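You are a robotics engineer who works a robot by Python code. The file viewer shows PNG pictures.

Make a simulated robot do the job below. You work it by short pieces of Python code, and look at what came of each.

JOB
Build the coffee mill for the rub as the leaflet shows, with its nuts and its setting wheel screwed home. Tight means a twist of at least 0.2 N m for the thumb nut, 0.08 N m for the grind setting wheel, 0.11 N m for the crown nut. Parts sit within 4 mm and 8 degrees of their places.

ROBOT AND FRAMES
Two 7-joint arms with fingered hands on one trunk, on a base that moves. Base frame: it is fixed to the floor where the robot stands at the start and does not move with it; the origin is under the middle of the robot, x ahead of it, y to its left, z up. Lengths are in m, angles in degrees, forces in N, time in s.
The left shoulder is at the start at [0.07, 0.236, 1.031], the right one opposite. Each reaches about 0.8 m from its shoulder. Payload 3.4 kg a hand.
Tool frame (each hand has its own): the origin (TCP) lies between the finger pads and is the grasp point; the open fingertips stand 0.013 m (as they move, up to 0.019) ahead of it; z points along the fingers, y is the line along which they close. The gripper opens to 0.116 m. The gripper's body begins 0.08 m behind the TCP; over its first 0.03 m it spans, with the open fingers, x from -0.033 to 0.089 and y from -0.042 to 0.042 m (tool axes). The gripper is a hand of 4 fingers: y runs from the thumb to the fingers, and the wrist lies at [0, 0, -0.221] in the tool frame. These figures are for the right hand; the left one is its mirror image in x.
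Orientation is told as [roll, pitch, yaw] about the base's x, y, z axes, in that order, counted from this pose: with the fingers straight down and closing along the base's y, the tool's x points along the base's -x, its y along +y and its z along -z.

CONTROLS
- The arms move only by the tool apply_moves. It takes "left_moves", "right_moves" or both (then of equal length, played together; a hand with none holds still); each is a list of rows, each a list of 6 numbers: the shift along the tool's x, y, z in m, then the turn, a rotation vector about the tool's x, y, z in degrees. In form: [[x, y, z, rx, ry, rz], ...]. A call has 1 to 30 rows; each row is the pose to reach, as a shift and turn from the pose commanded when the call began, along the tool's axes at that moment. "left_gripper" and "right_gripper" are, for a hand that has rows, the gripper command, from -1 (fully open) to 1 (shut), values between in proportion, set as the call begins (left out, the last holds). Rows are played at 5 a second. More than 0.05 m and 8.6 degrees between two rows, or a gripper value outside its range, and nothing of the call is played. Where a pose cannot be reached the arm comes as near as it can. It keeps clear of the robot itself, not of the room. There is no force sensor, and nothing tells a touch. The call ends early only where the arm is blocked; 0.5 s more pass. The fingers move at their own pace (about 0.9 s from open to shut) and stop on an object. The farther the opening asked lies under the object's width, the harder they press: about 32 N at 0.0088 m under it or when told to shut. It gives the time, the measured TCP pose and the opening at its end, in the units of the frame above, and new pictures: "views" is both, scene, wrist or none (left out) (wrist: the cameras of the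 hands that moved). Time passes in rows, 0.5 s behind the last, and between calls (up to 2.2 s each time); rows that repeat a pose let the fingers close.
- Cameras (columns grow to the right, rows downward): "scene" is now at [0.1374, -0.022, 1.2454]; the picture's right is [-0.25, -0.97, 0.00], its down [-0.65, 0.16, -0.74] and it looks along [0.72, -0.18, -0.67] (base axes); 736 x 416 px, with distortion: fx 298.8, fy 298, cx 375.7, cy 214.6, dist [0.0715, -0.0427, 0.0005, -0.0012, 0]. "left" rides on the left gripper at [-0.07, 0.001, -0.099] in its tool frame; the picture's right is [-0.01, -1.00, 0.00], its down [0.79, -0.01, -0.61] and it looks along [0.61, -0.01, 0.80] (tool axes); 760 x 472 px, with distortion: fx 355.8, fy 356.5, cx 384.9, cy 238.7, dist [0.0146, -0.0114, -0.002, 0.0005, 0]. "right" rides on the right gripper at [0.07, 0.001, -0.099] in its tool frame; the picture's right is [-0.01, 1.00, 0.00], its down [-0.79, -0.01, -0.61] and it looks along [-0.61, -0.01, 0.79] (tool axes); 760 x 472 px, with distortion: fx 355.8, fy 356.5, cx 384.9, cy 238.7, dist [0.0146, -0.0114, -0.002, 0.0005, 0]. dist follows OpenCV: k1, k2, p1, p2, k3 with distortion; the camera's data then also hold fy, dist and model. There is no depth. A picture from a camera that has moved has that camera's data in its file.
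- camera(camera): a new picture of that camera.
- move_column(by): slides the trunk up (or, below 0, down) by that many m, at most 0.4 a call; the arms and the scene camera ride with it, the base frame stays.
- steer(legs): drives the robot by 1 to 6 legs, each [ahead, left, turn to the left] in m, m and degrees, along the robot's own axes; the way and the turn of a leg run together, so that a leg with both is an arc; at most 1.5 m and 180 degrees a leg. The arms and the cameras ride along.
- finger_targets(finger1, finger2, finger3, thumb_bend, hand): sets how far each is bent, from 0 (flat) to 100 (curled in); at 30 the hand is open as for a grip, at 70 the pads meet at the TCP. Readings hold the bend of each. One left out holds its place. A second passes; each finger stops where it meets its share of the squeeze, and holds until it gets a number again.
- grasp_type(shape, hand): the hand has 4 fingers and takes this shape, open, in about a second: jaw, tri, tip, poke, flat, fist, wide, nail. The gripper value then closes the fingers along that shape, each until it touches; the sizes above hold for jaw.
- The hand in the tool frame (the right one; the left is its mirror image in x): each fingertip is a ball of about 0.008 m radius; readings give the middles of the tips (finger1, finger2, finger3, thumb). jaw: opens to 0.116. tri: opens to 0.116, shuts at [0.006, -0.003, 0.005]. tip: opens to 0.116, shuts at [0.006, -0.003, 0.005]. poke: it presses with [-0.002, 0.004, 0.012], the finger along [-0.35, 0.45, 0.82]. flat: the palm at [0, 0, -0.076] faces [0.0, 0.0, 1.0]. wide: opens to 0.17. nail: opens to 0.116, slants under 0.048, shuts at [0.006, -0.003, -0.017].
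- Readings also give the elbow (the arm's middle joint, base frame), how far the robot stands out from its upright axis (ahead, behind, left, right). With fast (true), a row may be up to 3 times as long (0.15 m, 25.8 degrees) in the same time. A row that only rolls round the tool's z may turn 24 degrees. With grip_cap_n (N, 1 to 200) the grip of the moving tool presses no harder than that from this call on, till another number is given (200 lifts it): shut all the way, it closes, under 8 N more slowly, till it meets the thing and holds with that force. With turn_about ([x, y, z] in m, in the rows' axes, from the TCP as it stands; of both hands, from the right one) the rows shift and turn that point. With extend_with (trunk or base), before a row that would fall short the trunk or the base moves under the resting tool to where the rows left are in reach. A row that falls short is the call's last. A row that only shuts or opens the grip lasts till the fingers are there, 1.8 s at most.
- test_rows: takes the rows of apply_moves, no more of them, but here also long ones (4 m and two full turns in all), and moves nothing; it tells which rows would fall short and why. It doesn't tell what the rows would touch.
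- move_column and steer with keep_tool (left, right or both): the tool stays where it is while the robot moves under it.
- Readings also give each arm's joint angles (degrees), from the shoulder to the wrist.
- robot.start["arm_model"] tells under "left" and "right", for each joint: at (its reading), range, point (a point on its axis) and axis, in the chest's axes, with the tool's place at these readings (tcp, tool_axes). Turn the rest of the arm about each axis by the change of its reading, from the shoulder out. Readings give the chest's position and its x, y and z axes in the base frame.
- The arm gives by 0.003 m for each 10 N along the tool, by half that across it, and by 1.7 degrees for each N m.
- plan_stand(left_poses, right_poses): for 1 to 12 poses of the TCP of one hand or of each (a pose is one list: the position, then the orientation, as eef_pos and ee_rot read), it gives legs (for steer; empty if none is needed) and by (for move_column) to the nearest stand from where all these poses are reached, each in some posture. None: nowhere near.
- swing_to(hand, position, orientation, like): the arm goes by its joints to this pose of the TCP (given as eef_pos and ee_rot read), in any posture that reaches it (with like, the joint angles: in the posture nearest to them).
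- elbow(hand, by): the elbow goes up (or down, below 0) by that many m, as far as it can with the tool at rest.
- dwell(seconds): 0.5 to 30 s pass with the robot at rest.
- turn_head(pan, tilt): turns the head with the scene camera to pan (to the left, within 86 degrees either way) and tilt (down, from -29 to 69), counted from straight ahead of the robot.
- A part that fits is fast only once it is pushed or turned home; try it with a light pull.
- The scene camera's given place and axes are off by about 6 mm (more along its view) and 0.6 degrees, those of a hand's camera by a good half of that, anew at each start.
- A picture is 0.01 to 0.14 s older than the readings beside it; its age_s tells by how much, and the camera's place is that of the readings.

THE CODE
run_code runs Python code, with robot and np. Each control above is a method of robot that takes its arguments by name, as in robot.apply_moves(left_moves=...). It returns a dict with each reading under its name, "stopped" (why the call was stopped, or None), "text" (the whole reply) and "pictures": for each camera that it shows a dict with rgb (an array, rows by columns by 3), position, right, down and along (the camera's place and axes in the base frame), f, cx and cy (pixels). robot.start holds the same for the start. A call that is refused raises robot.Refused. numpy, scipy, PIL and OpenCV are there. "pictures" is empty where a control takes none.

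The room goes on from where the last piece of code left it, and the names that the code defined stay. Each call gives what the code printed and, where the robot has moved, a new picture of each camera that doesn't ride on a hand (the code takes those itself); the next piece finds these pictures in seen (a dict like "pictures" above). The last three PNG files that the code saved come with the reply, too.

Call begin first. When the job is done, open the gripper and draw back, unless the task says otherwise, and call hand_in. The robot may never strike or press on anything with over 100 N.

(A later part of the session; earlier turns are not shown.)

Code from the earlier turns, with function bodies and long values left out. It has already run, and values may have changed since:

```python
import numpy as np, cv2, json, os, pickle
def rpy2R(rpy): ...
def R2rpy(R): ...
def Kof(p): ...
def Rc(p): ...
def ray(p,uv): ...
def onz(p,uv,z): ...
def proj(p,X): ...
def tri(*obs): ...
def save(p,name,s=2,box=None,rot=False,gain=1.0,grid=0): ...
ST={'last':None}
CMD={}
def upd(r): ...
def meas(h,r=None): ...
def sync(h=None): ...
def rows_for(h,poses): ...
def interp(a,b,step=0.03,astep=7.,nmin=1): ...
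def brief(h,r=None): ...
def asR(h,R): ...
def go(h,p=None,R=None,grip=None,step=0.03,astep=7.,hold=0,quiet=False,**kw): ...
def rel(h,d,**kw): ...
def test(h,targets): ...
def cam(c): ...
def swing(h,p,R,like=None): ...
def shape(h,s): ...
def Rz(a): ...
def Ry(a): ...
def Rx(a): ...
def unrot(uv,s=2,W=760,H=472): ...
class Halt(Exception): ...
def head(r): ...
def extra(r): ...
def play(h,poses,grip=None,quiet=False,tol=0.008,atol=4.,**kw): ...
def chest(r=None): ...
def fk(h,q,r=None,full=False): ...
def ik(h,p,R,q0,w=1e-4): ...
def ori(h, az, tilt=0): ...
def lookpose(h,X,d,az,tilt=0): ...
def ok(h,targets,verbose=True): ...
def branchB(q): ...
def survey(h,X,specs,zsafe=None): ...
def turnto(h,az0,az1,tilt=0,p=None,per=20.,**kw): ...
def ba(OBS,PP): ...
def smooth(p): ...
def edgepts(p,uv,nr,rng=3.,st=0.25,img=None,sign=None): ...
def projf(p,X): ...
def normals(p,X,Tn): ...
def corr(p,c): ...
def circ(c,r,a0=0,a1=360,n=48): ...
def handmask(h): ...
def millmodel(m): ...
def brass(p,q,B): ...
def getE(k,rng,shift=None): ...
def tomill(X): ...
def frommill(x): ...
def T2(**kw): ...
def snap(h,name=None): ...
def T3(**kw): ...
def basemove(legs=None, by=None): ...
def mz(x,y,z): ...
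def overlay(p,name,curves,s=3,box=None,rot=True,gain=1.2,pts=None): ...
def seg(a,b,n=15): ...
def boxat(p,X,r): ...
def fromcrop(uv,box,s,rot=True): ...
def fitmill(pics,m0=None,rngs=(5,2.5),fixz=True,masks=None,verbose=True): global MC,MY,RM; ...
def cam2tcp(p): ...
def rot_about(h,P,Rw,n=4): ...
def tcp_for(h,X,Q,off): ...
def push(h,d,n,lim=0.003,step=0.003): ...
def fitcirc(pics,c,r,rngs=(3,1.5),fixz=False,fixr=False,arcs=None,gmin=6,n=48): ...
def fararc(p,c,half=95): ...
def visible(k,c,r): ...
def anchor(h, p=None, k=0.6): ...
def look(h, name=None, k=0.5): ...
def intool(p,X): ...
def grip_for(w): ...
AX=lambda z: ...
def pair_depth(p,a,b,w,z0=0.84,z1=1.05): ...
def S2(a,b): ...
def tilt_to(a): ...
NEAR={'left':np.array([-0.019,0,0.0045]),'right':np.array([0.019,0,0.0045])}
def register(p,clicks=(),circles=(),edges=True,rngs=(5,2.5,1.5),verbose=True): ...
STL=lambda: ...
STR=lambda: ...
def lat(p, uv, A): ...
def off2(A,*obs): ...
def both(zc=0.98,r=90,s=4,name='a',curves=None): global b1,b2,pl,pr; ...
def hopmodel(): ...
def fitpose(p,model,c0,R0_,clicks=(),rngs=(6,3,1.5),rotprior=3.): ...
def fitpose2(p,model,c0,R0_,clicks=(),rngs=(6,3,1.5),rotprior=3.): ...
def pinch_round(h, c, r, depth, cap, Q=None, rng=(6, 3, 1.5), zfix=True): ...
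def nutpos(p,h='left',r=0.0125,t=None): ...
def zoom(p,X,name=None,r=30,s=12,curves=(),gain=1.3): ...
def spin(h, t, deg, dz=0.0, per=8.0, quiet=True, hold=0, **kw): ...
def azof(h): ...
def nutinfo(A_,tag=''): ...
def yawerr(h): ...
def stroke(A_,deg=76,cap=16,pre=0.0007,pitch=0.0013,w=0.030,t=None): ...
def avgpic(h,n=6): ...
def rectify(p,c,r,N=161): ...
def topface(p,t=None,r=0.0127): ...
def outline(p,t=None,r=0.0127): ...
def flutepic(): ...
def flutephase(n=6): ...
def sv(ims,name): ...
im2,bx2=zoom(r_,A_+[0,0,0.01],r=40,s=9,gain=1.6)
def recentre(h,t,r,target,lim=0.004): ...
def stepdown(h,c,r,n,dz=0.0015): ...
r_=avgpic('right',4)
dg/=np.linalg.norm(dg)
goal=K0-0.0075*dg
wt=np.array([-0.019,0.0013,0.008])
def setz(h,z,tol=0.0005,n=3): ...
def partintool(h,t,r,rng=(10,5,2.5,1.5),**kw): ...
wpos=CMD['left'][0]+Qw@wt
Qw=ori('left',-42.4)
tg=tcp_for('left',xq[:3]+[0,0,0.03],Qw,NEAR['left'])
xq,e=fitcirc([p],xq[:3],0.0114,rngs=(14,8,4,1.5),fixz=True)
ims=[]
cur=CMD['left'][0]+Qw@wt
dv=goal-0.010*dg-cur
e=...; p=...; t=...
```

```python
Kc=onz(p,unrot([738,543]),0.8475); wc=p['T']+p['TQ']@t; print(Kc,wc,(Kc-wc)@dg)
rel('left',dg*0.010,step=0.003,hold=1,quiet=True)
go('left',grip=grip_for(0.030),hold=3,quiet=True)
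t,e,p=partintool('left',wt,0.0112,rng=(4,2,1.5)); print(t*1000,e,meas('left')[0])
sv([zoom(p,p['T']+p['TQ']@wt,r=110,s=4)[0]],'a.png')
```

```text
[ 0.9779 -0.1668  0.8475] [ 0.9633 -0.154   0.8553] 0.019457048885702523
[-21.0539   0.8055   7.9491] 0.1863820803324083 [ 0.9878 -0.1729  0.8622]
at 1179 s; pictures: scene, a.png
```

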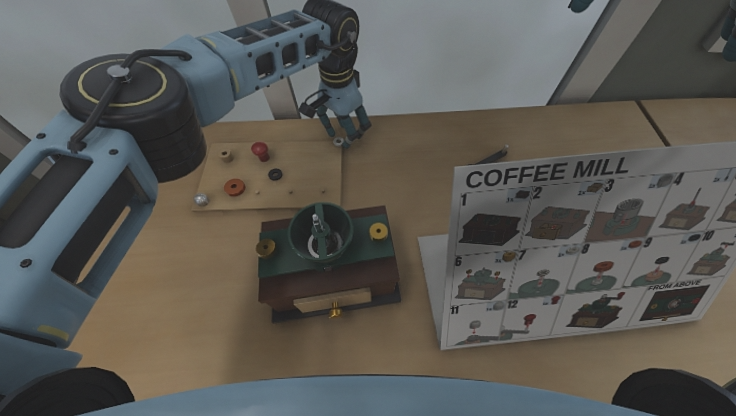

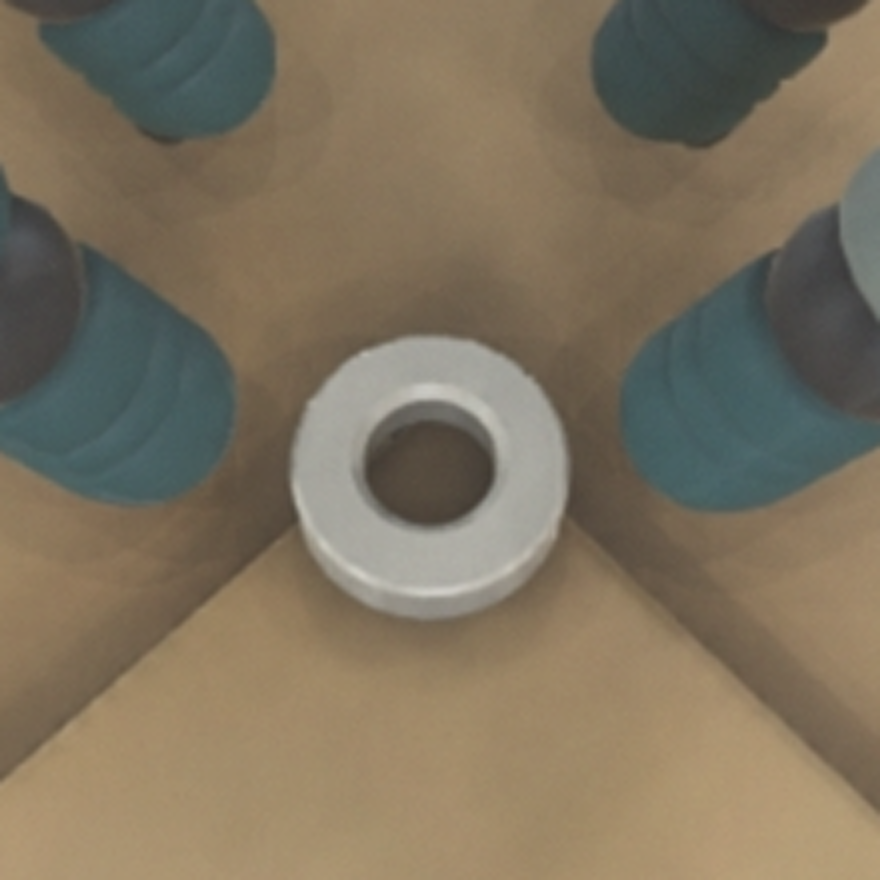

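```python
rel('left',Qw@np.array([-0.0017,0.0,0])+[0,0,-0.0035],step=0.002,hold=1,quiet=True)
t,e,p=partintool('left',np.array([-0.019,0.0008,0.004]),0.0112,rng=(4,2,1.5)); print(t*1000,e,meas('left')[0])
if t[2]>0.0035:
    rel('left',[0,0,-min(t[2]-0.0028,0.002)],hold=1,quiet=True)
    t,e,p=partintool('left',t,0.0112,rng=(4,2,1.5)); print(t*1000,e,meas('left')[0])
p0=p
go('left',grip=grip_for(0.014),hold=4,grip_cap_n=8); print(ST['last']['left_fingertips'])
t,e,p1=partintool('left',t,0.0112,rng=(4,2,1.5)); print(t*1000,e)
rel('left',[0,0,0.008],step=0.004,hold=1,quiet=True)
t,e,p2=partintool('left',t,0.0112,rng=(4,2,1.5)); print(t*1000,e,ST['last']['left_fingertips'])
sv([zoom(p,p['T']+p['TQ']@t,r=75,s=3)[0] for p in (p0,p1,p2)],'a.png')
```

```text
[-19.499    0.4639   4.7976] 0.1673935494101077 [ 0.9851 -0.1728  0.8591]
[-19.6109   0.6085   2.466 ] 0.16030579300064493 [ 0.9871 -0.1723  0.8573]
t=1182.2 left pos=[ 0.9872 -0.1723  0.8574] rot=[0.1, -0.2, 137.7] err_mm=[ 2.1  1.1 -1.1] erot=[0.1 0.2 0.1] w=0.0173 bend=[64.0, 72.0, 71.0, 63.0] J=[86.6, 3.1, -104.1, 39.8, -81.1, 78.2, 83.9] stop=None
[[-0.0188, 0.017, 0.0031], [0.0195, 0.007, 0.001], [0.0187, -0.0071, 0.0009], [-0.0185, -0.0174, 0.0044]]
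[-19.8635   0.5694   2.0605] 0.09949181200886206
[-19.7934   0.584    2.2269] 0.09642888482415231 [[-0.0188, 0.017, 0.0031], [0.0195, 0.007, 0.001], [0.0187, -0.0071, 0.0009], [-0.0185, -0.0174, 0.0044]]
at 1183 s; pictures: scene, a.png
```

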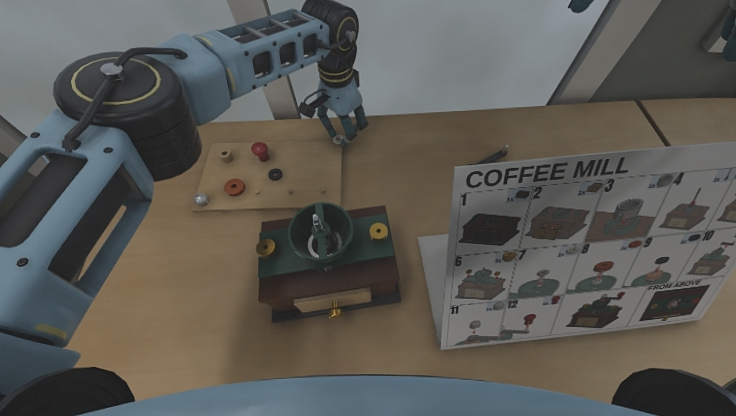

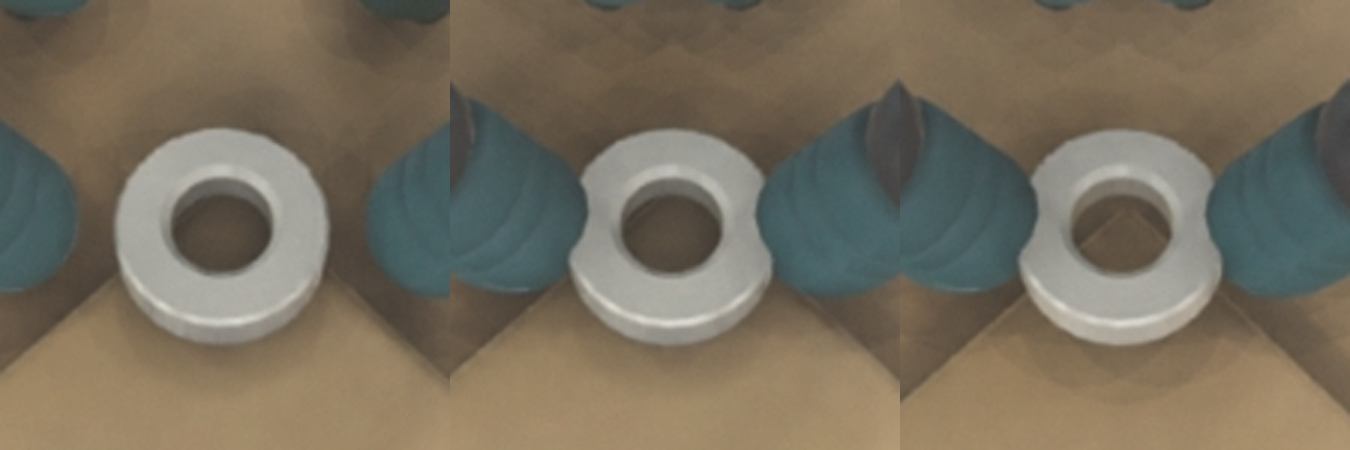

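```python
w_t=t.copy()
rel('left',[0,0,0.05],step=0.015,quiet=True)
go('left',[0.88,-0.14,1.02],step=0.025,quiet=True)
TIP=AX(1.037).copy(); print(TIP)
Qs=ori('left',-80)
tg=tcp_for('left',TIP+[0,0,0.05],Qs,w_t); print(tg,ok('left',[(tg,Qs),(tg-[0,0,0.08],Qs)]))
go('left',[0.80,-0.15,1.10],ori('left',-60),step=0.025,quiet=True)
go('left',tg,Qs,step=0.02,hold=2)
t,e,p=partintool('left',w_t,0.0112,rng=(4,2,1.5)); print(t*1000,e); ps1=p
save(p,'a.png',rot=True)
im,bx=zoom(p,TIP,r=60,s=8,curves=[circ(TIP,0.003)[0]]); sv([im],'b.png'); print(bx)
```

```text
[ 0.6823 -0.1704  1.037 ]
[ 0.6863 -0.1898  1.0892] True
t=1190.1 left pos=[ 0.6863 -0.19    1.0869] rot=[-0.1, -0.2, 100.1] err_mm=[-0.  -0.2 -2.3] erot=[ 0.2 -0.1  0.1] w=0.0173 bend=[64.0, 72.0, 71.0, 63.0] J=[117.1, 31.9, -84.8, 122.3, -60.3, 93.7, 102.4] stop=None
[-22.7541   0.4758  -2.7199] 0.33704183677830846
(329, 54, 449, 174)
at 1190 s; pictures: scene, a.png, b.png
```

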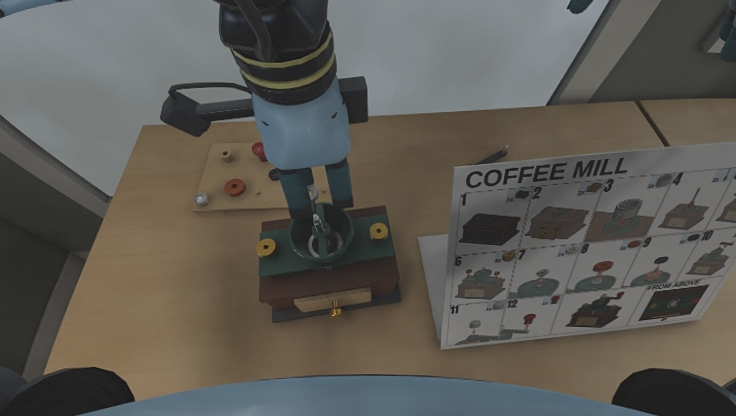

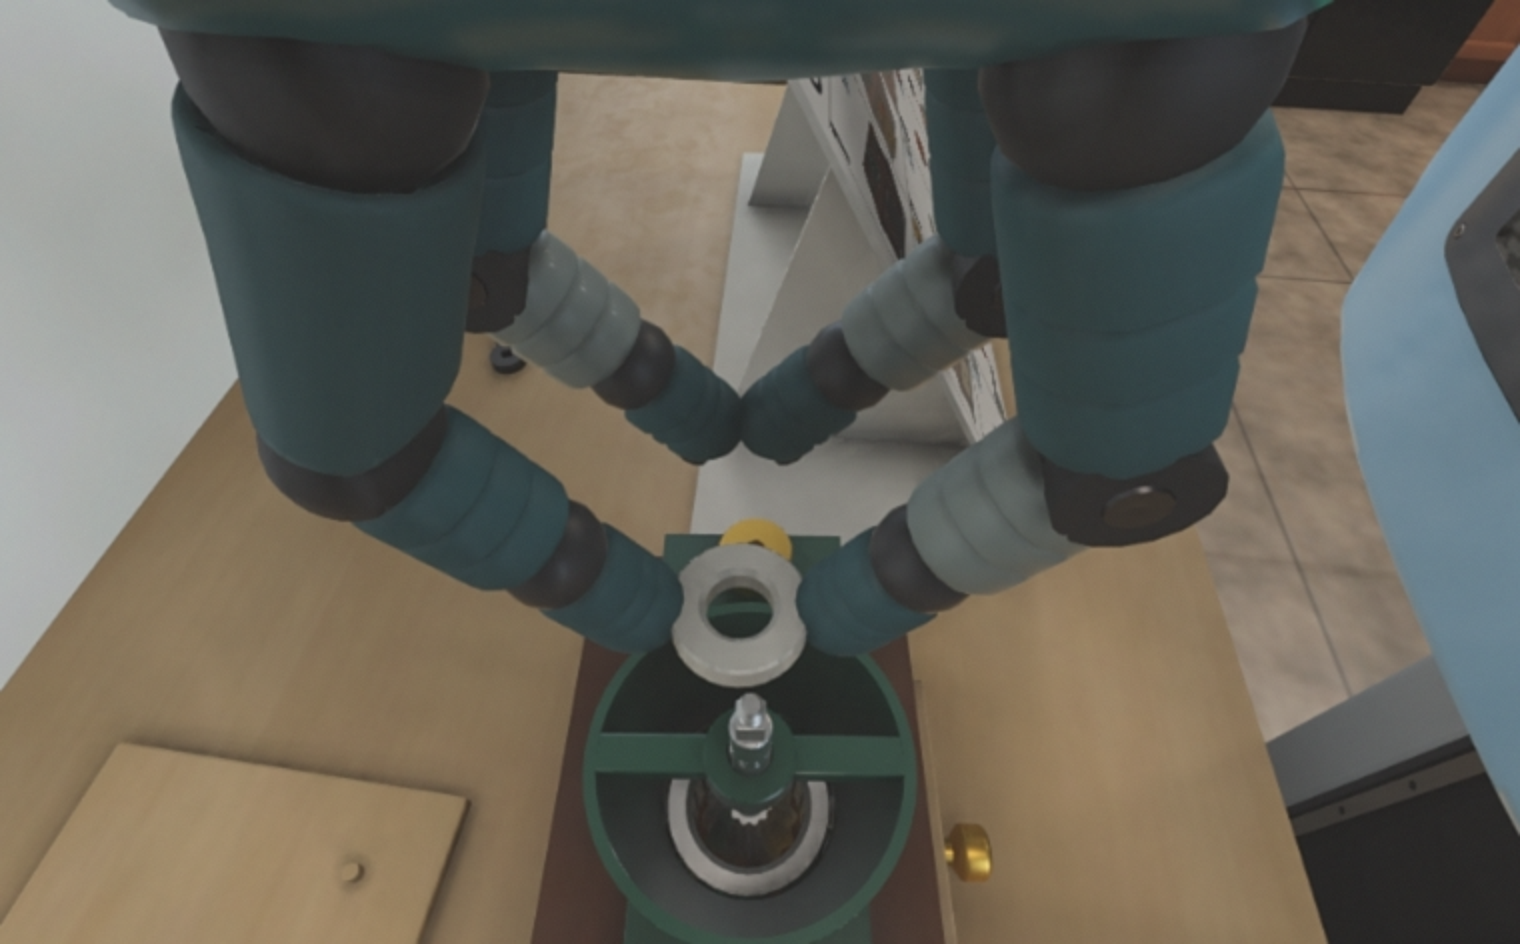

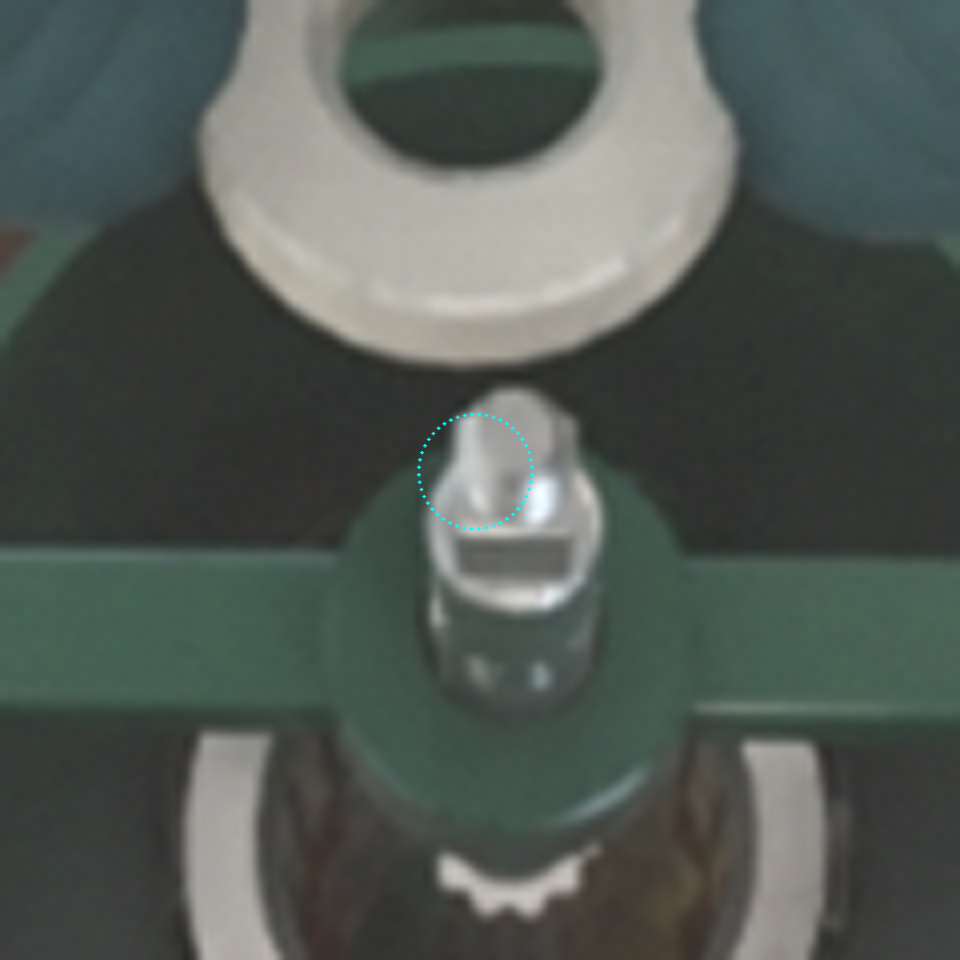

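```python
cv=lambda p:[circ(p['T']+p['TQ']@w_t,0.0112)[0],circ(p['T']+p['TQ']@w_t,0.0055)[0],circ(p['T']+p['TQ']@(w_t+[0,0,0.006]),0.0112)[0]]
sv([zoom(q,q['T']+q['TQ']@w_t,r=50,s=7,curves=cv(q))[0] for q in (p2,ps1)],'a.png')
S=onz(ps1,fromcrop([513,440],bx,8),1.037); print(S,S-TIP)
Hc,e=fitcirc([ps1],np.r_[S[:2],1.000],0.012,rngs=(5,2.5,1.5),fixz=True); print(Hc,e)
Rc,e=fitcirc([ps1],np.r_[S[:2],0.998],0.0425,rngs=(5,2.5,1.5),fixr=True,arcs=[(10,190)]); print(Rc,e)
```

```text
[ 0.6807 -0.1724  1.037 ] [-0.0017 -0.002   0.    ]
[ 0.6806 -0.1722  1.      0.0127] 0.33739221654134016
[ 0.6808 -0.1736  0.9982  0.0425] 0.07748051112757583
at 1190 s; pictures: a.png
```

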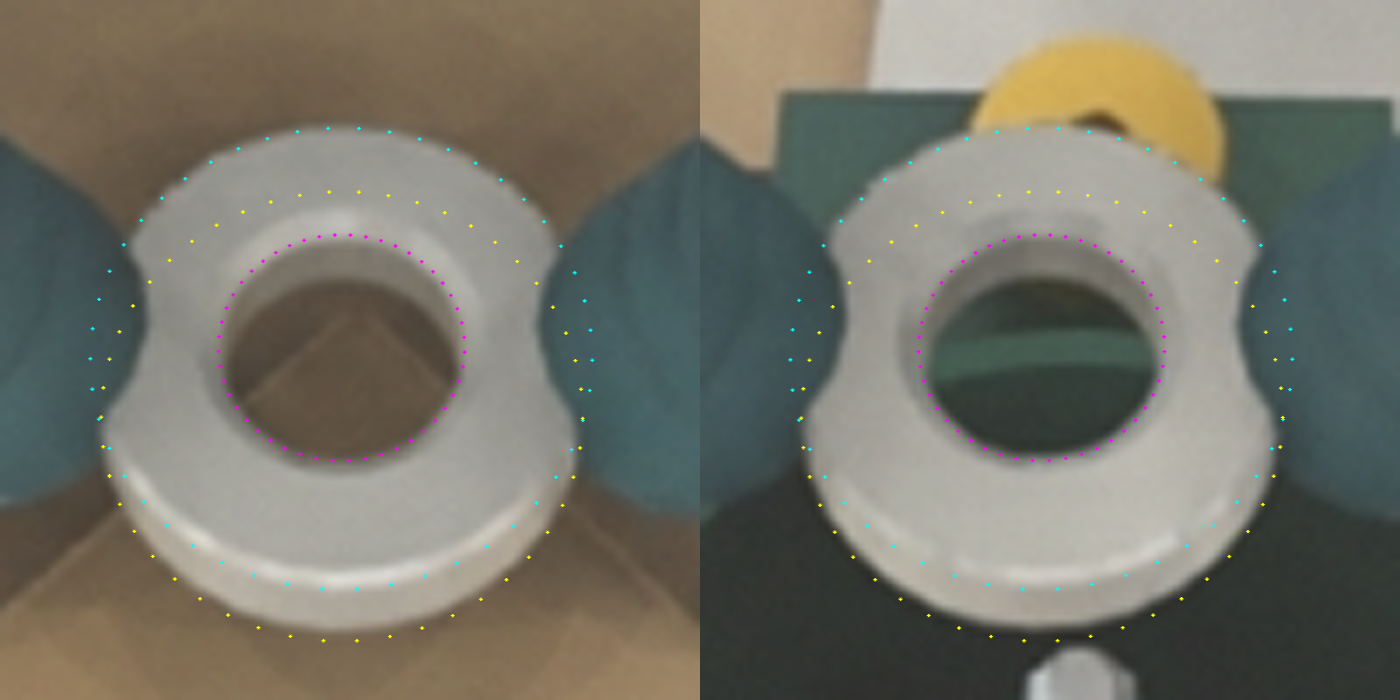

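```python
TIP=np.array([0.6807,-0.1728,1.037])
for az,d,tl in [(170,0.24,-40),(160,0.24,-40),(150,0.24,-40),(160,0.24,-32)]:
    P_,Q_=lookpose('right',TIP-[0,0,0.012],d,az,tl); print(az,tl,P_,ok('right',[(P_,Q_)]))
print(CMD['right'],ST['last']['right_joint angles'])
```

```text
170 -40 [ 0.7954 -0.1945  1.0453] True
160 -40 [ 0.7899 -0.2141  1.0453] True
150 -40 [ 0.7811 -0.2324  1.0453] True
160 -32 [ 0.7862 -0.2127  1.0613] True
(array([ 0.8009, -0.5011,  1.2043]), array([[ 0.8669, -0.4985,  0.0009],
       [-0.4985, -0.8669,  0.0015],
       [ 0.    , -0.0017, -1.    ]])) [146.0, 50.1, -114.4, 94.3, -54.5, 107.9, -17.8]
at 1190 s; pictures: scene
```

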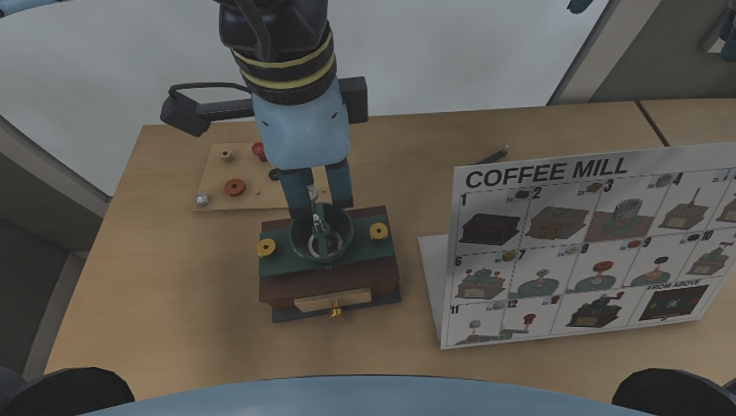

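```python
basemove([],0.08)
P_,Q_=lookpose('right',TIP-[0,0,0.012],0.25,172,-40); OBS2=(P_,Q_)
go('right',[0.85,-0.33,1.25],ori('right',165,-15),quiet=True)
go('right',P_+[0.0,0,0.09],Q_,quiet=True); print(ST['last']['right_elbow'])
go('right',P_,Q_,step=0.02,hold=1); print(ST['last']['right_elbow'])
go('left',tcp_for('left',TIP+[0,0,0.05],Qs,w_t),Qs,step=0.02,hold=2)
p=look('left',k=0); im,bx=zoom(p,TIP,r=45,s=8,curves=[circ(TIP,0.003)[0]])
r_=look('right',k=0); im2,bx2=zoom(r_,TIP+[0,0,0.01],r=90,s=4,gain=1.5)
sv([im,im2],'a.png'); print(bx)
Rc,e=fitcirc([p],np.r_[TIP[:2],0.998],0.0425,rngs=(5,2.5,1.5),fixr=True,arcs=[(10,190)]); print(Rc,e)
```

```text
[0.3816, -0.2392, 0.1] None [0.3879, -0.2438, 1.2378] []
[0.7123, -0.4174, 1.2985]
t=1198.2 right pos=[ 0.8059 -0.1915  1.049 ] rot=[0.3, -40.3, 171.6] err_mm=[0.1 0.4 1.6] erot=[-0.2  0.3 -0.2] w=0.1158 bend=[30.0, 30.0, 30.0, 30.0] J=[96.6, -7.8, -111.5, 42.5, -36.0, 103.4, -33.5] stop=None
[0.7208, -0.4128, 1.2634]
t=1200.2 left pos=[ 0.6854 -0.1933  1.0909] rot=[0.1, 0.5, 100.4] err_mm=[ 0.7 -1.1  1.7] erot=[-0.5  0.   0.4] w=0.0173 bend=[64.0, 72.0, 71.0, 63.0] J=[110.3, 31.3, -92.4, 128.4, -71.5, 85.5, 106.0] stop=None
Traceback (most recent call last):
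  File "code142", line 7, in <module>
    p=look('left',k=0); im,bx=zoom(p,TIP,r=45,s=8,curves=[circ(TIP,0.003)[0]])
  File "code28", line 5, in snap
    p['raw']=(p['position'].copy(),Rc(p))
                                   ~~^^^
TypeError: 'numpy.ndarray' object is not callable
at 1200 s; pictures: scene
```

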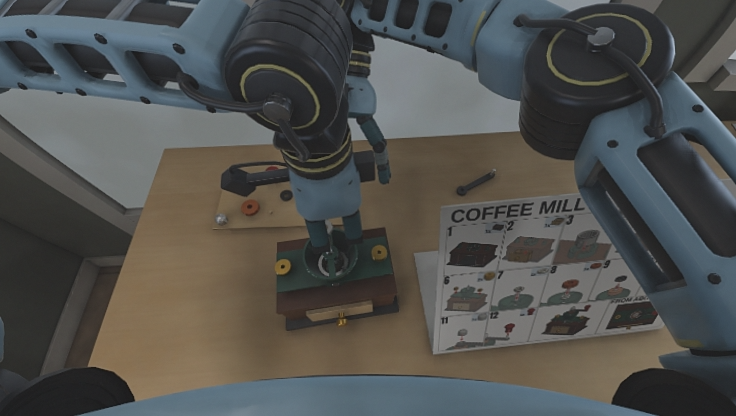

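```python
import types,dis,builtins
G=globals()
used={}
def names(co):
    s=set(i.argval for i in dis.get_instructions(co) if i.opname=='LOAD_GLOBAL')
    for c in co.co_consts:
        if isinstance(c,types.CodeType): s|=names(c)
    return s
for k,v in list(G.items()):
    if isinstance(v,types.FunctionType) and v.__globals__ is G:
        for n in names(v.__code__): used.setdefault(n,[]).append(k)
for n,l in sorted(used.items()):
    if n in G and not callable(G[n]) and not isinstance(G[n],types.ModuleType): print(n,type(G[n]).__name__,l)
print(ps1['raw'][1],np.c_[ps1['right'],ps1['down'],ps1['along']])
PROT=set(used)
```

```text
AM dict ['fk', 'ik']
B0 tuple ['S2']
B1 tuple ['S2']
C0 dict ['getE']
CAL dict ['snap']
CAMA dict ['lookpose', 'azof']
CAMT dict ['lookpose']
CMD dict ['sync', 'rows_for', 'brief', 'play', 'asR', 'go', 'rel', 'swing', 'snap', 'turnto', 'f', 'rot_about', 'push', 'anchor', 'look', 'pinch_round', 'spin', 'azof', 'nutinfo', 'stroke', 'yawerr', 'recentre', 'stepdown']
CP dict ['S2', 'snap', 'T2', 'T3', 'visible']
HM dict ['getE', 'visible']
MC ndarray ['tomill', 'frommill', 'fitmill', 'register']
MY float64 ['fitmill', 'register']
NEAR dict ['pinch_round']
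P0 dict ['ba']
PCT dict ['cam2tcp']
PICS dict ['handmask', 'getE']
PN dict ['getE']
Qt ndarray ['rv']
R0 ndarray ['rpy2R', 'R2rpy', 'ori']
RCT dict ['cam2tcp']
RM ndarray ['tomill', 'frommill']
Rc ndarray ['ray', 'proj', 'snap', 'corr']
ST dict ['upd', 'meas', 'brief', 'chest', 'snap', 'pinch_round', 'stroke', 'stepdown']
b1 tuple ['both']
b2 tuple ['both']
m ndarray ['getE']
nut_t ndarray ['nutpos', 'nutinfo', 'stroke', 'topface', 'outline', 'flutepic', 'flutephase']
pl dict ['both']
pr dict ['both']
robot Robot ['play', 'test', 'cam', 'swing', 'shape', 'snap', 'ok', 'basemove']
w_t ndarray ['cv']
[[ 0.9825  0.1472  0.1142]
 [ 0.1863 -0.7818 -0.595 ]
 [ 0.0017  0.6059 -0.7955]] [[ 0.9813  0.1549  0.1143]
 [ 0.1924 -0.7781 -0.5979]
 [-0.0037  0.6087 -0.7934]]
at 1200 s; pictures: none, as the robot has not moved
```

```python
def Rc(p): return np.c_[p['right'],p['down'],p['along']]
p=look('left',k=0); im,bx=zoom(p,TIP,r=45,s=8,curves=[circ(TIP,0.003)[0]])
r_=look('right',k=0); im2,bx2=zoom(r_,TIP+[0,0,0.01],r=90,s=4,gain=1.5)
sv([im,im2],'a.png'); print(bx,bx2)
rim,e=fitcirc([p],np.r_[TIP[:2],0.998],0.0425,rngs=(5,2.5,1.5),fixr=True,arcs=[(10,190)]); print(rim,e)
```

```text
(344, 68, 434, 158) (290, 184, 470, 364)
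[ 0.6807 -0.1716  0.9961  0.0425] 0.07736391326861894
at 1200 s; pictures: a.png
```

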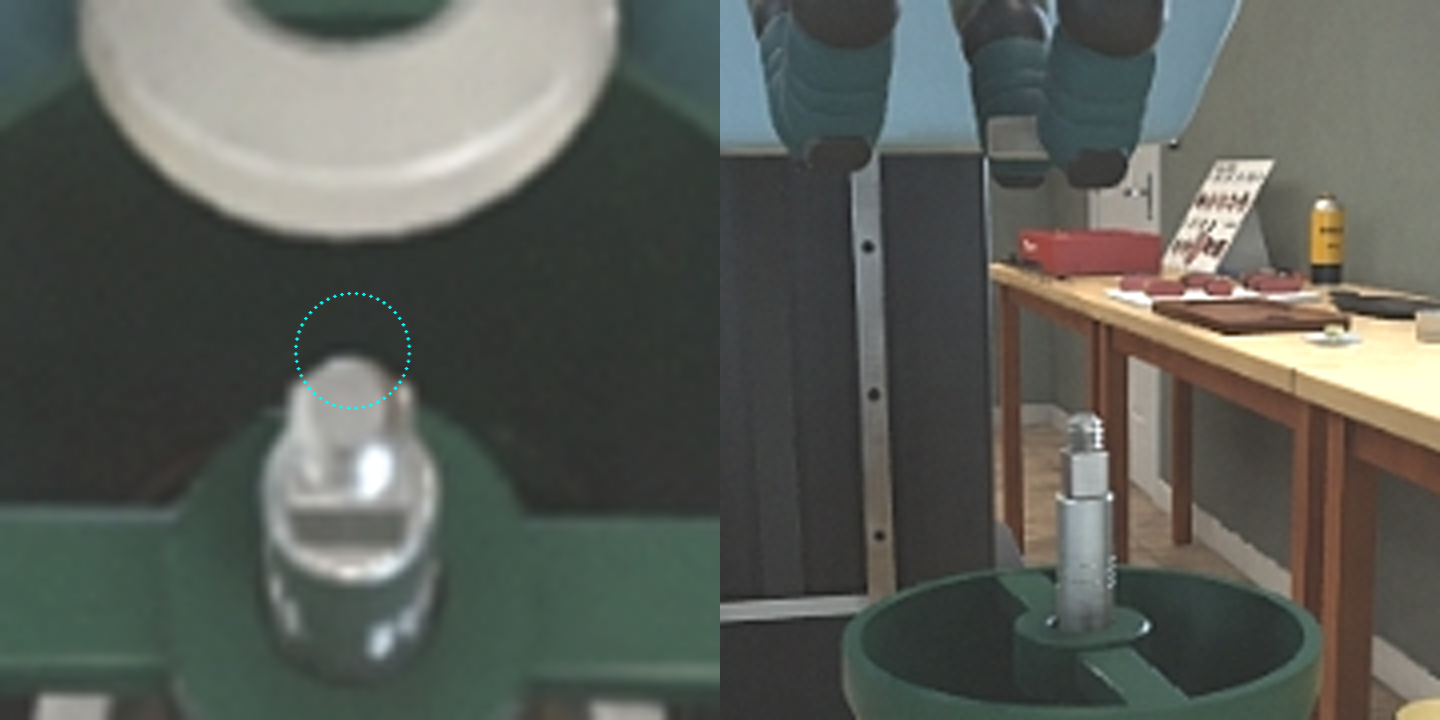

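```python
rel('left',Qs@np.array([-0.0035,0,0])+[0,0,-0.036],step=0.01,hold=2)
def two(X,t,rl=50,sl=7,rr=45,sr=8,name='a.png',cv_=None):
    p=look('left',k=0); im,bx=zoom(p,p['T']+p['TQ']@t,r=rl,s=sl,curves=cv_(p) if cv_ else ())
    r_=avgpic('right',3); im2,bx2=zoom(r_,X,r=rr,s=sr,gain=1.5)
    sv([im,im2],name); return p,r_,bx,bx2
p,r_,bx,bx2=two(TIP,w_t)
```

```text
t=1201.5 left pos=[ 0.6843 -0.1898  1.0554] rot=[0.1, 0.5, 100.4] err_mm=[ 0.2 -1.1  2.2] erot=[-0.5  0.   0.4] w=0.0173 bend=[64.0, 72.0, 71.0, 63.0] J=[107.0, 31.9, -96.6, 130.7, -77.6, 82.3, 107.1] stop=None
at 1202 s; pictures: scene, a.png
```

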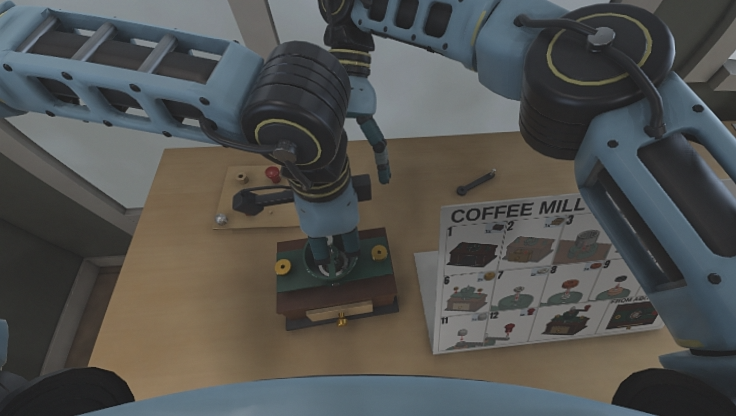

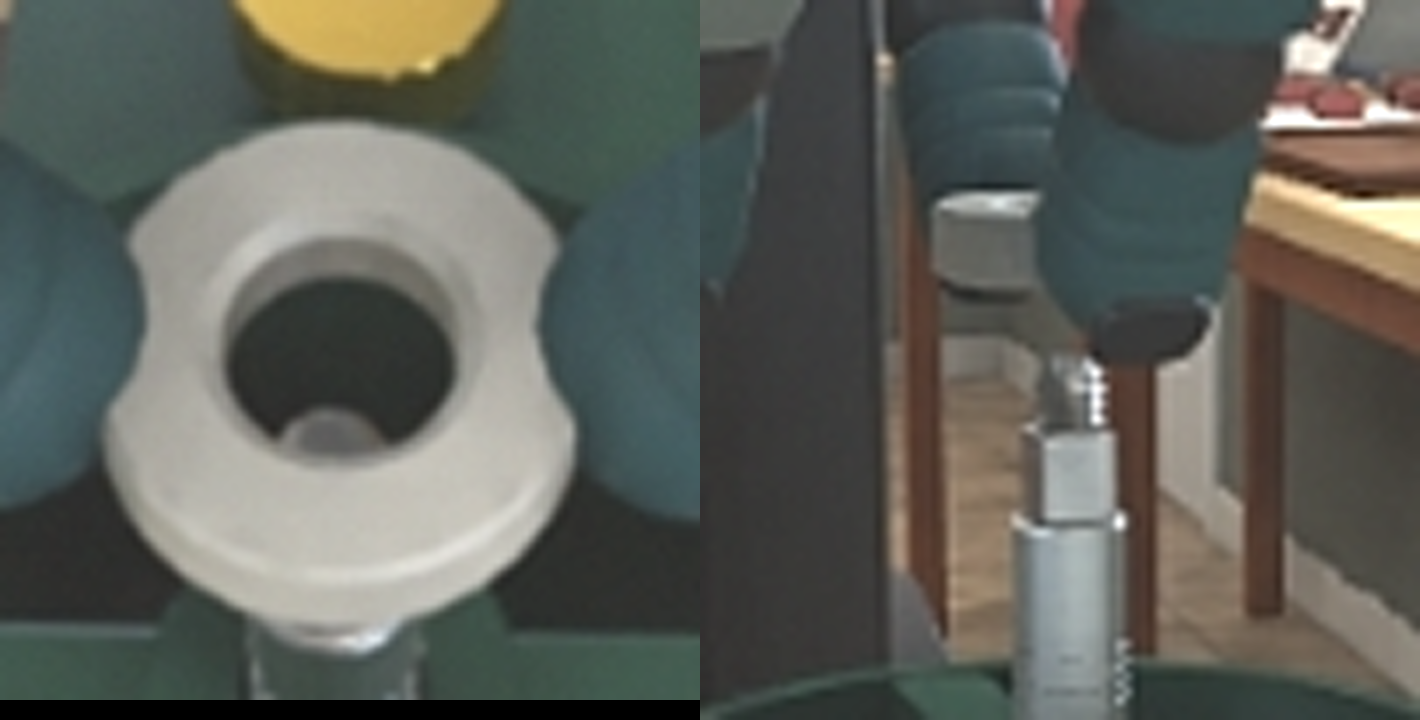

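```python
rel('left',Qs@np.array([-0.0008,-0.0002,0])+[0,0,-0.0115],step=0.004,hold=2)
p,r_,bx,bx2=two(TIP,w_t)
```

```text
t=1202.6 left pos=[ 0.6848 -0.1876  1.0435] rot=[0.1, 0.5, 100.4] err_mm=[0.6 0.3 1.8] erot=[-0.5  0.   0.4] w=0.0173 bend=[64.0, 72.0, 71.0, 63.0] J=[105.9, 32.0, -98.0, 131.2, -79.6, 81.3, 107.4] stop=None
at 1203 s; pictures: scene, a.png
```

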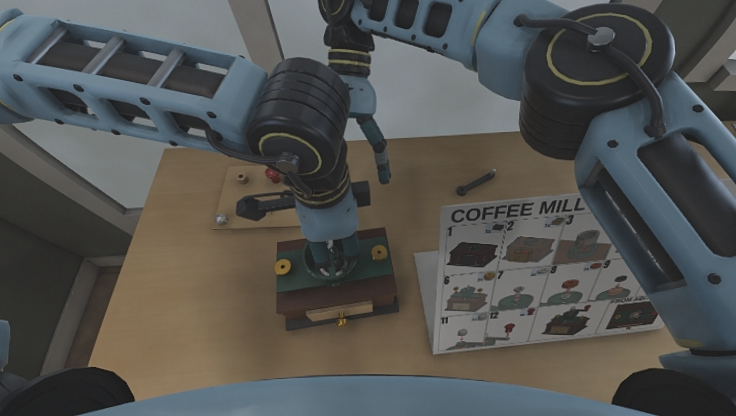

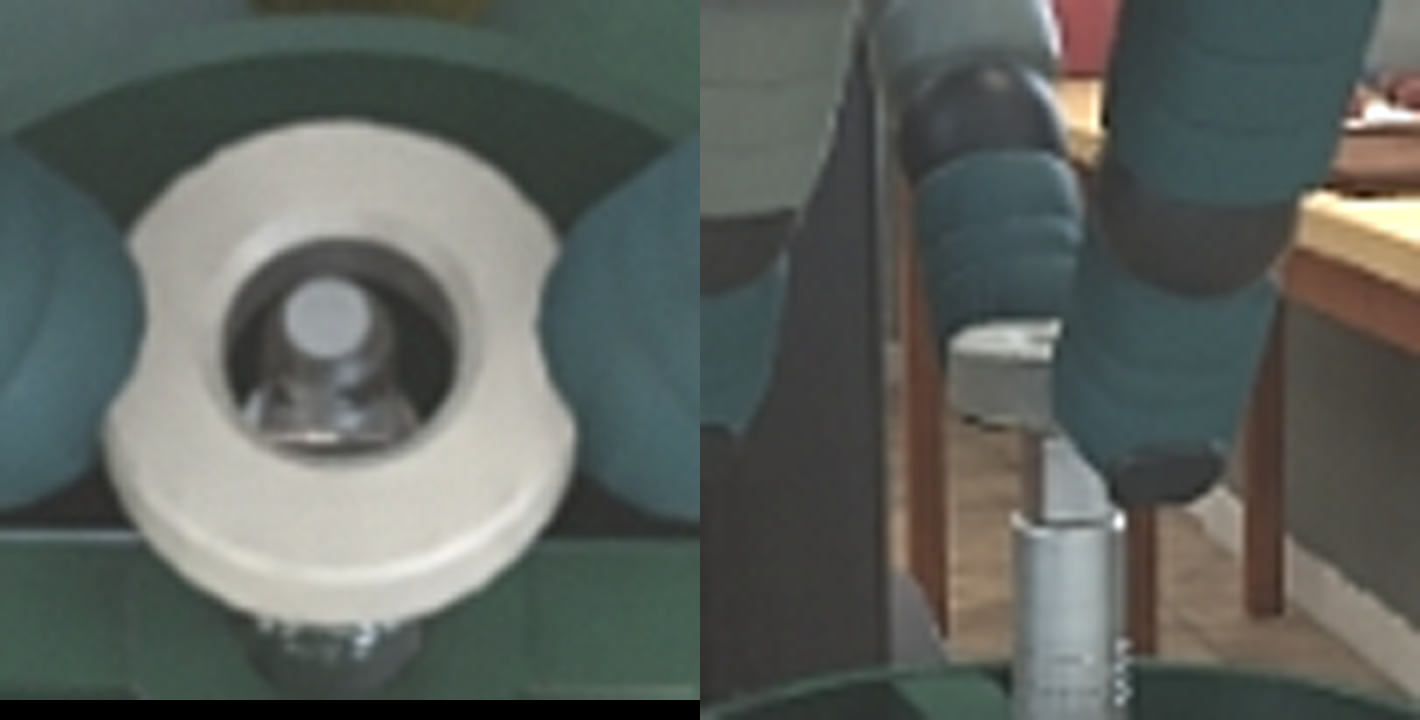

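```python
rel('left',Qs@np.array([0.0006,-0.0006,0]),hold=1,quiet=True)
for k in range(8):
    rel('left',[0,0,-0.002],hold=1,quiet=True); e=meas('left')[0]-CMD['left'][0]; print(CMD['left'][0][2].round(4),(e*1000).round(1))
    if e[2]>0.004: break
p,r_,bx,bx2=two(TIP-[0,0,0.015],w_t)
```

```text
1.0397 [ 0.5 -0.8  0.6]
1.0377 [ 1.3  0.6 -0.2]
1.0357 [ 1.5 -1.1  1.3]
1.0337 [ 1.7 -0.2  1. ]
1.0317 [-0.2 -0.4  0.8]
1.0297 [-0.5 -0.9  0.2]
1.0277 [ 1.  -0.1 -0.5]
1.0257 [ 0.4 -0.6  0.4]
at 1208 s; pictures: scene, a.png
```

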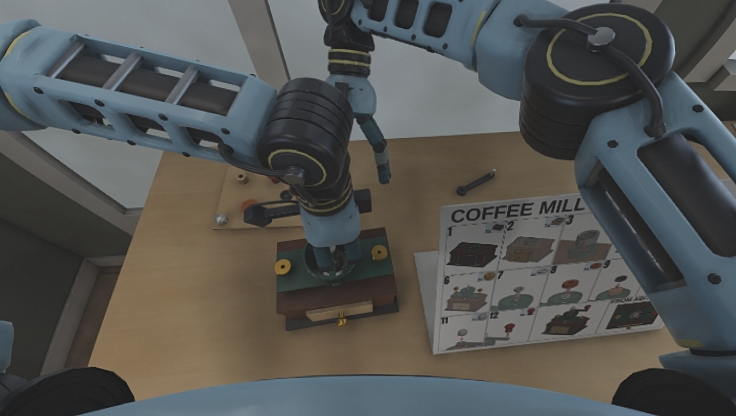

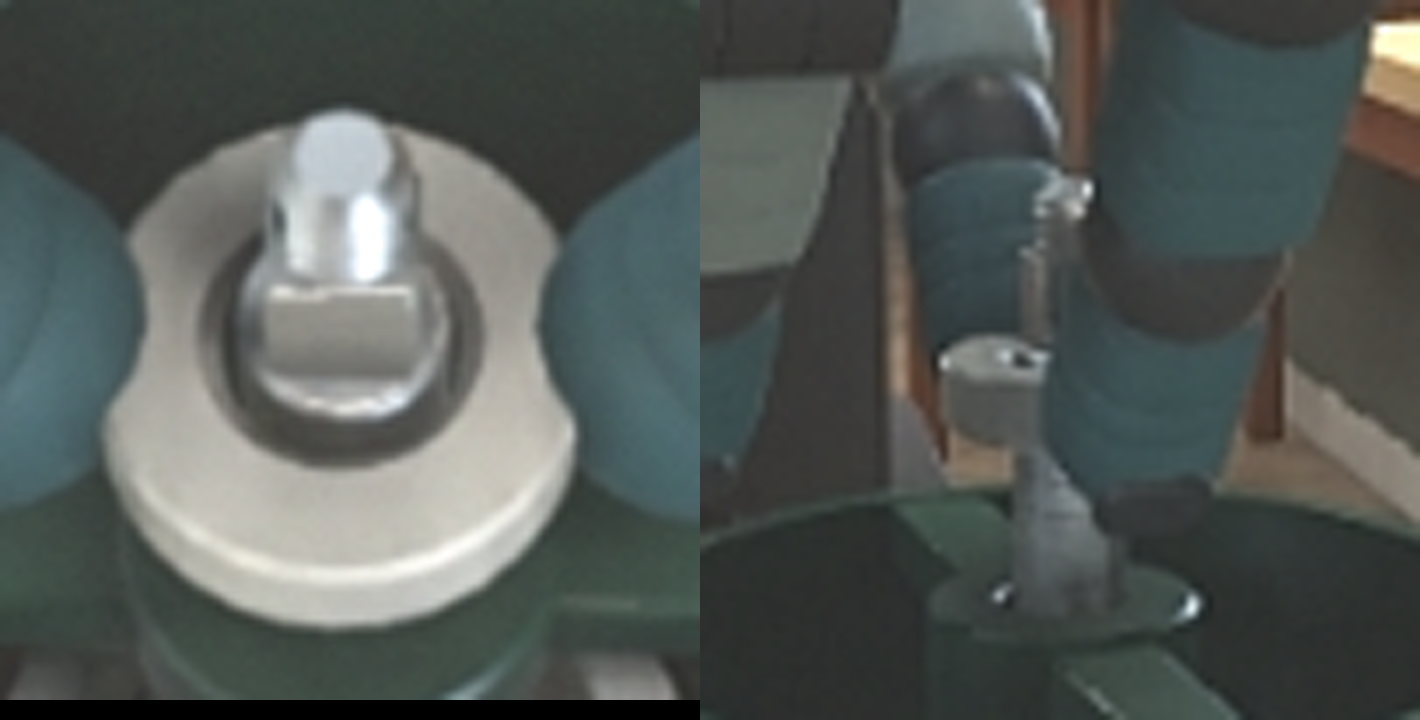

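```python
for k in range(6):
    rel('left',[0,0,-0.002],hold=1,quiet=True); e=meas('left')[0]-CMD['left'][0]; print(CMD['left'][0][2].round(4),(e*1000).round(1))
    if e[2]>0.003: break
p,r_,bx,bx2=two(TIP-[0,0,0.025],w_t,name='a.png')
go('left',grip=grip_for(0.036),hold=3,quiet=True)
rel('left',[0,0,0.02],step=0.007,quiet=True); rel('left',[0,0,0.05],step=0.02,hold=1)
p=look('left',k=0); im,bx=zoom(p,TIP-[0,0,0.03],r=50,s=7)
r_=avgpic('right',3); im2,bx2=zoom(r_,TIP-[0,0,0.025],r=45,s=8,gain=1.5); sv([im,im2],'b.png')
```

```text
1.0237 [ 0.8 -1.7  1. ]
1.0217 [-0.1 -0.8  0.5]
1.0197 [ 1.  -0.3  2.1]
1.0177 [0.  0.1 1.4]
1.0157 [-0.5 -1.1  1.6]
1.0137 [ 2.1 -1.4  1.1]
t=1215.3 left pos=[ 0.6837 -0.1885  1.0836] rot=[0.1, 0.5, 100.4] err_mm=[-1.2 -0.1 -0.1] erot=[-0.5  0.   0.4] w=0.0362 bend=[58.0, 58.0, 58.0, 58.0] J=[109.7, 32.5, -93.1, 129.7, -72.5, 85.0, 106.1] stop=None
at 1215 s; pictures: scene, a.png, b.png
```

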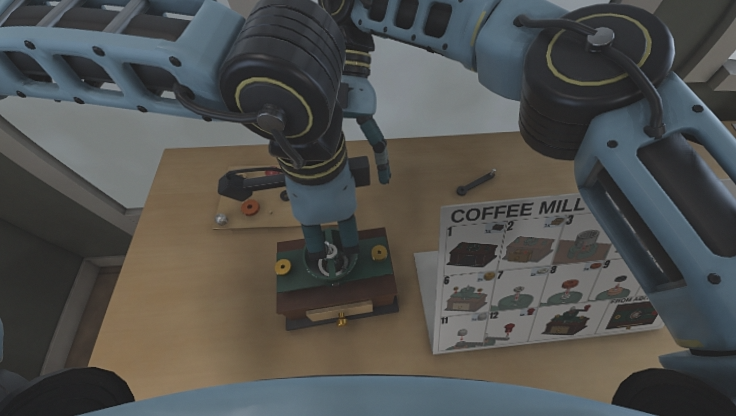

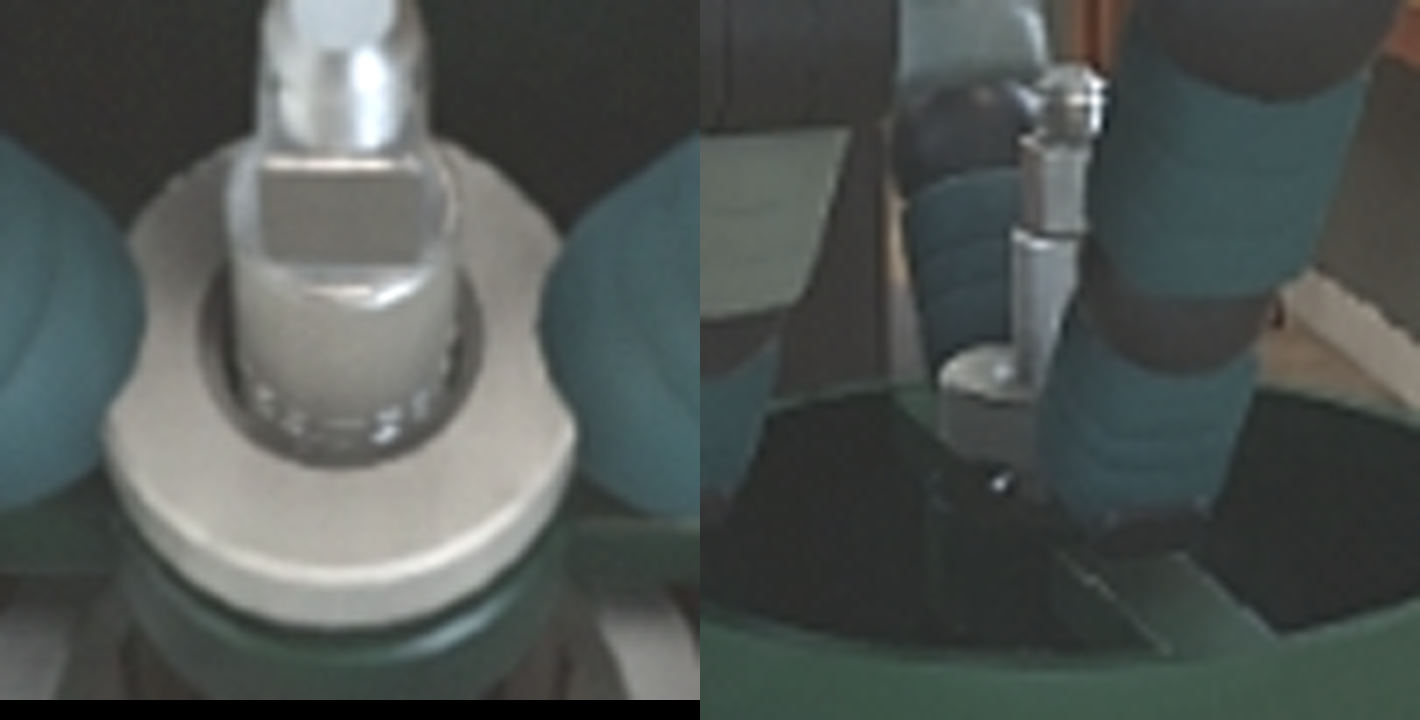

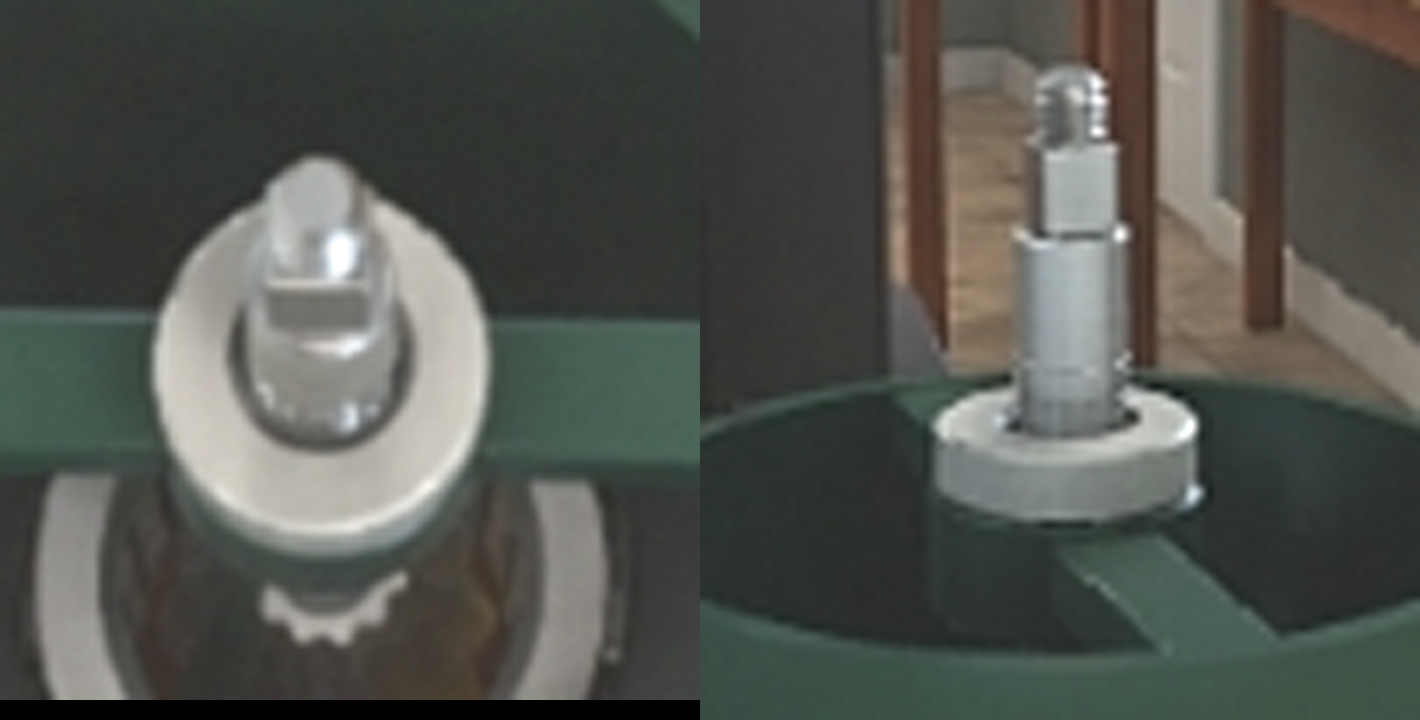

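```python
print(ST['last'].get("left joints allow a turn about the tool's z of"))
WH=np.array([0.8467,0.0399,0.856])
Qw=ori('left',-80)
go('left',[0.70,-0.04,1.10],Qw,grip=grip_for(0.034),quiet=True)
go('left',WH+[0,0,0.14],Qw,quiet=True)
go('left',WH+[0,0,0.065],Qw,step=0.02,hold=2)
p=look('left',k=0); xq,e=fitcirc([p],WH,0.0187,rngs=(8,4,1.5),fixz=True); print(xq,e)
save(p,'a.png',rot=True); pw1=p
sv([zoom(p,xq[:3],r=60,s=8,curves=[circ(xq[:3],xq[3])[0]])[0]],'b.png')
```

```text
[280.0, -70.0]
t=1220.4 left pos=[0.8464 0.0379 0.9197] rot=[0.2, 0.5, 100.4] err_mm=[-0.3 -2.  -1.3] erot=[-0.5  0.1  0.4] w=0.0339 bend=[59.0, 58.0, 58.0, 58.0] J=[91.0, 60.1, -107.7, 103.2, -93.2, 73.3, 53.4] stop=None
[0.8482 0.0396 0.856  0.0202] 0.3000502287782656
at 1220 s; pictures: scene, a.png, b.png
```

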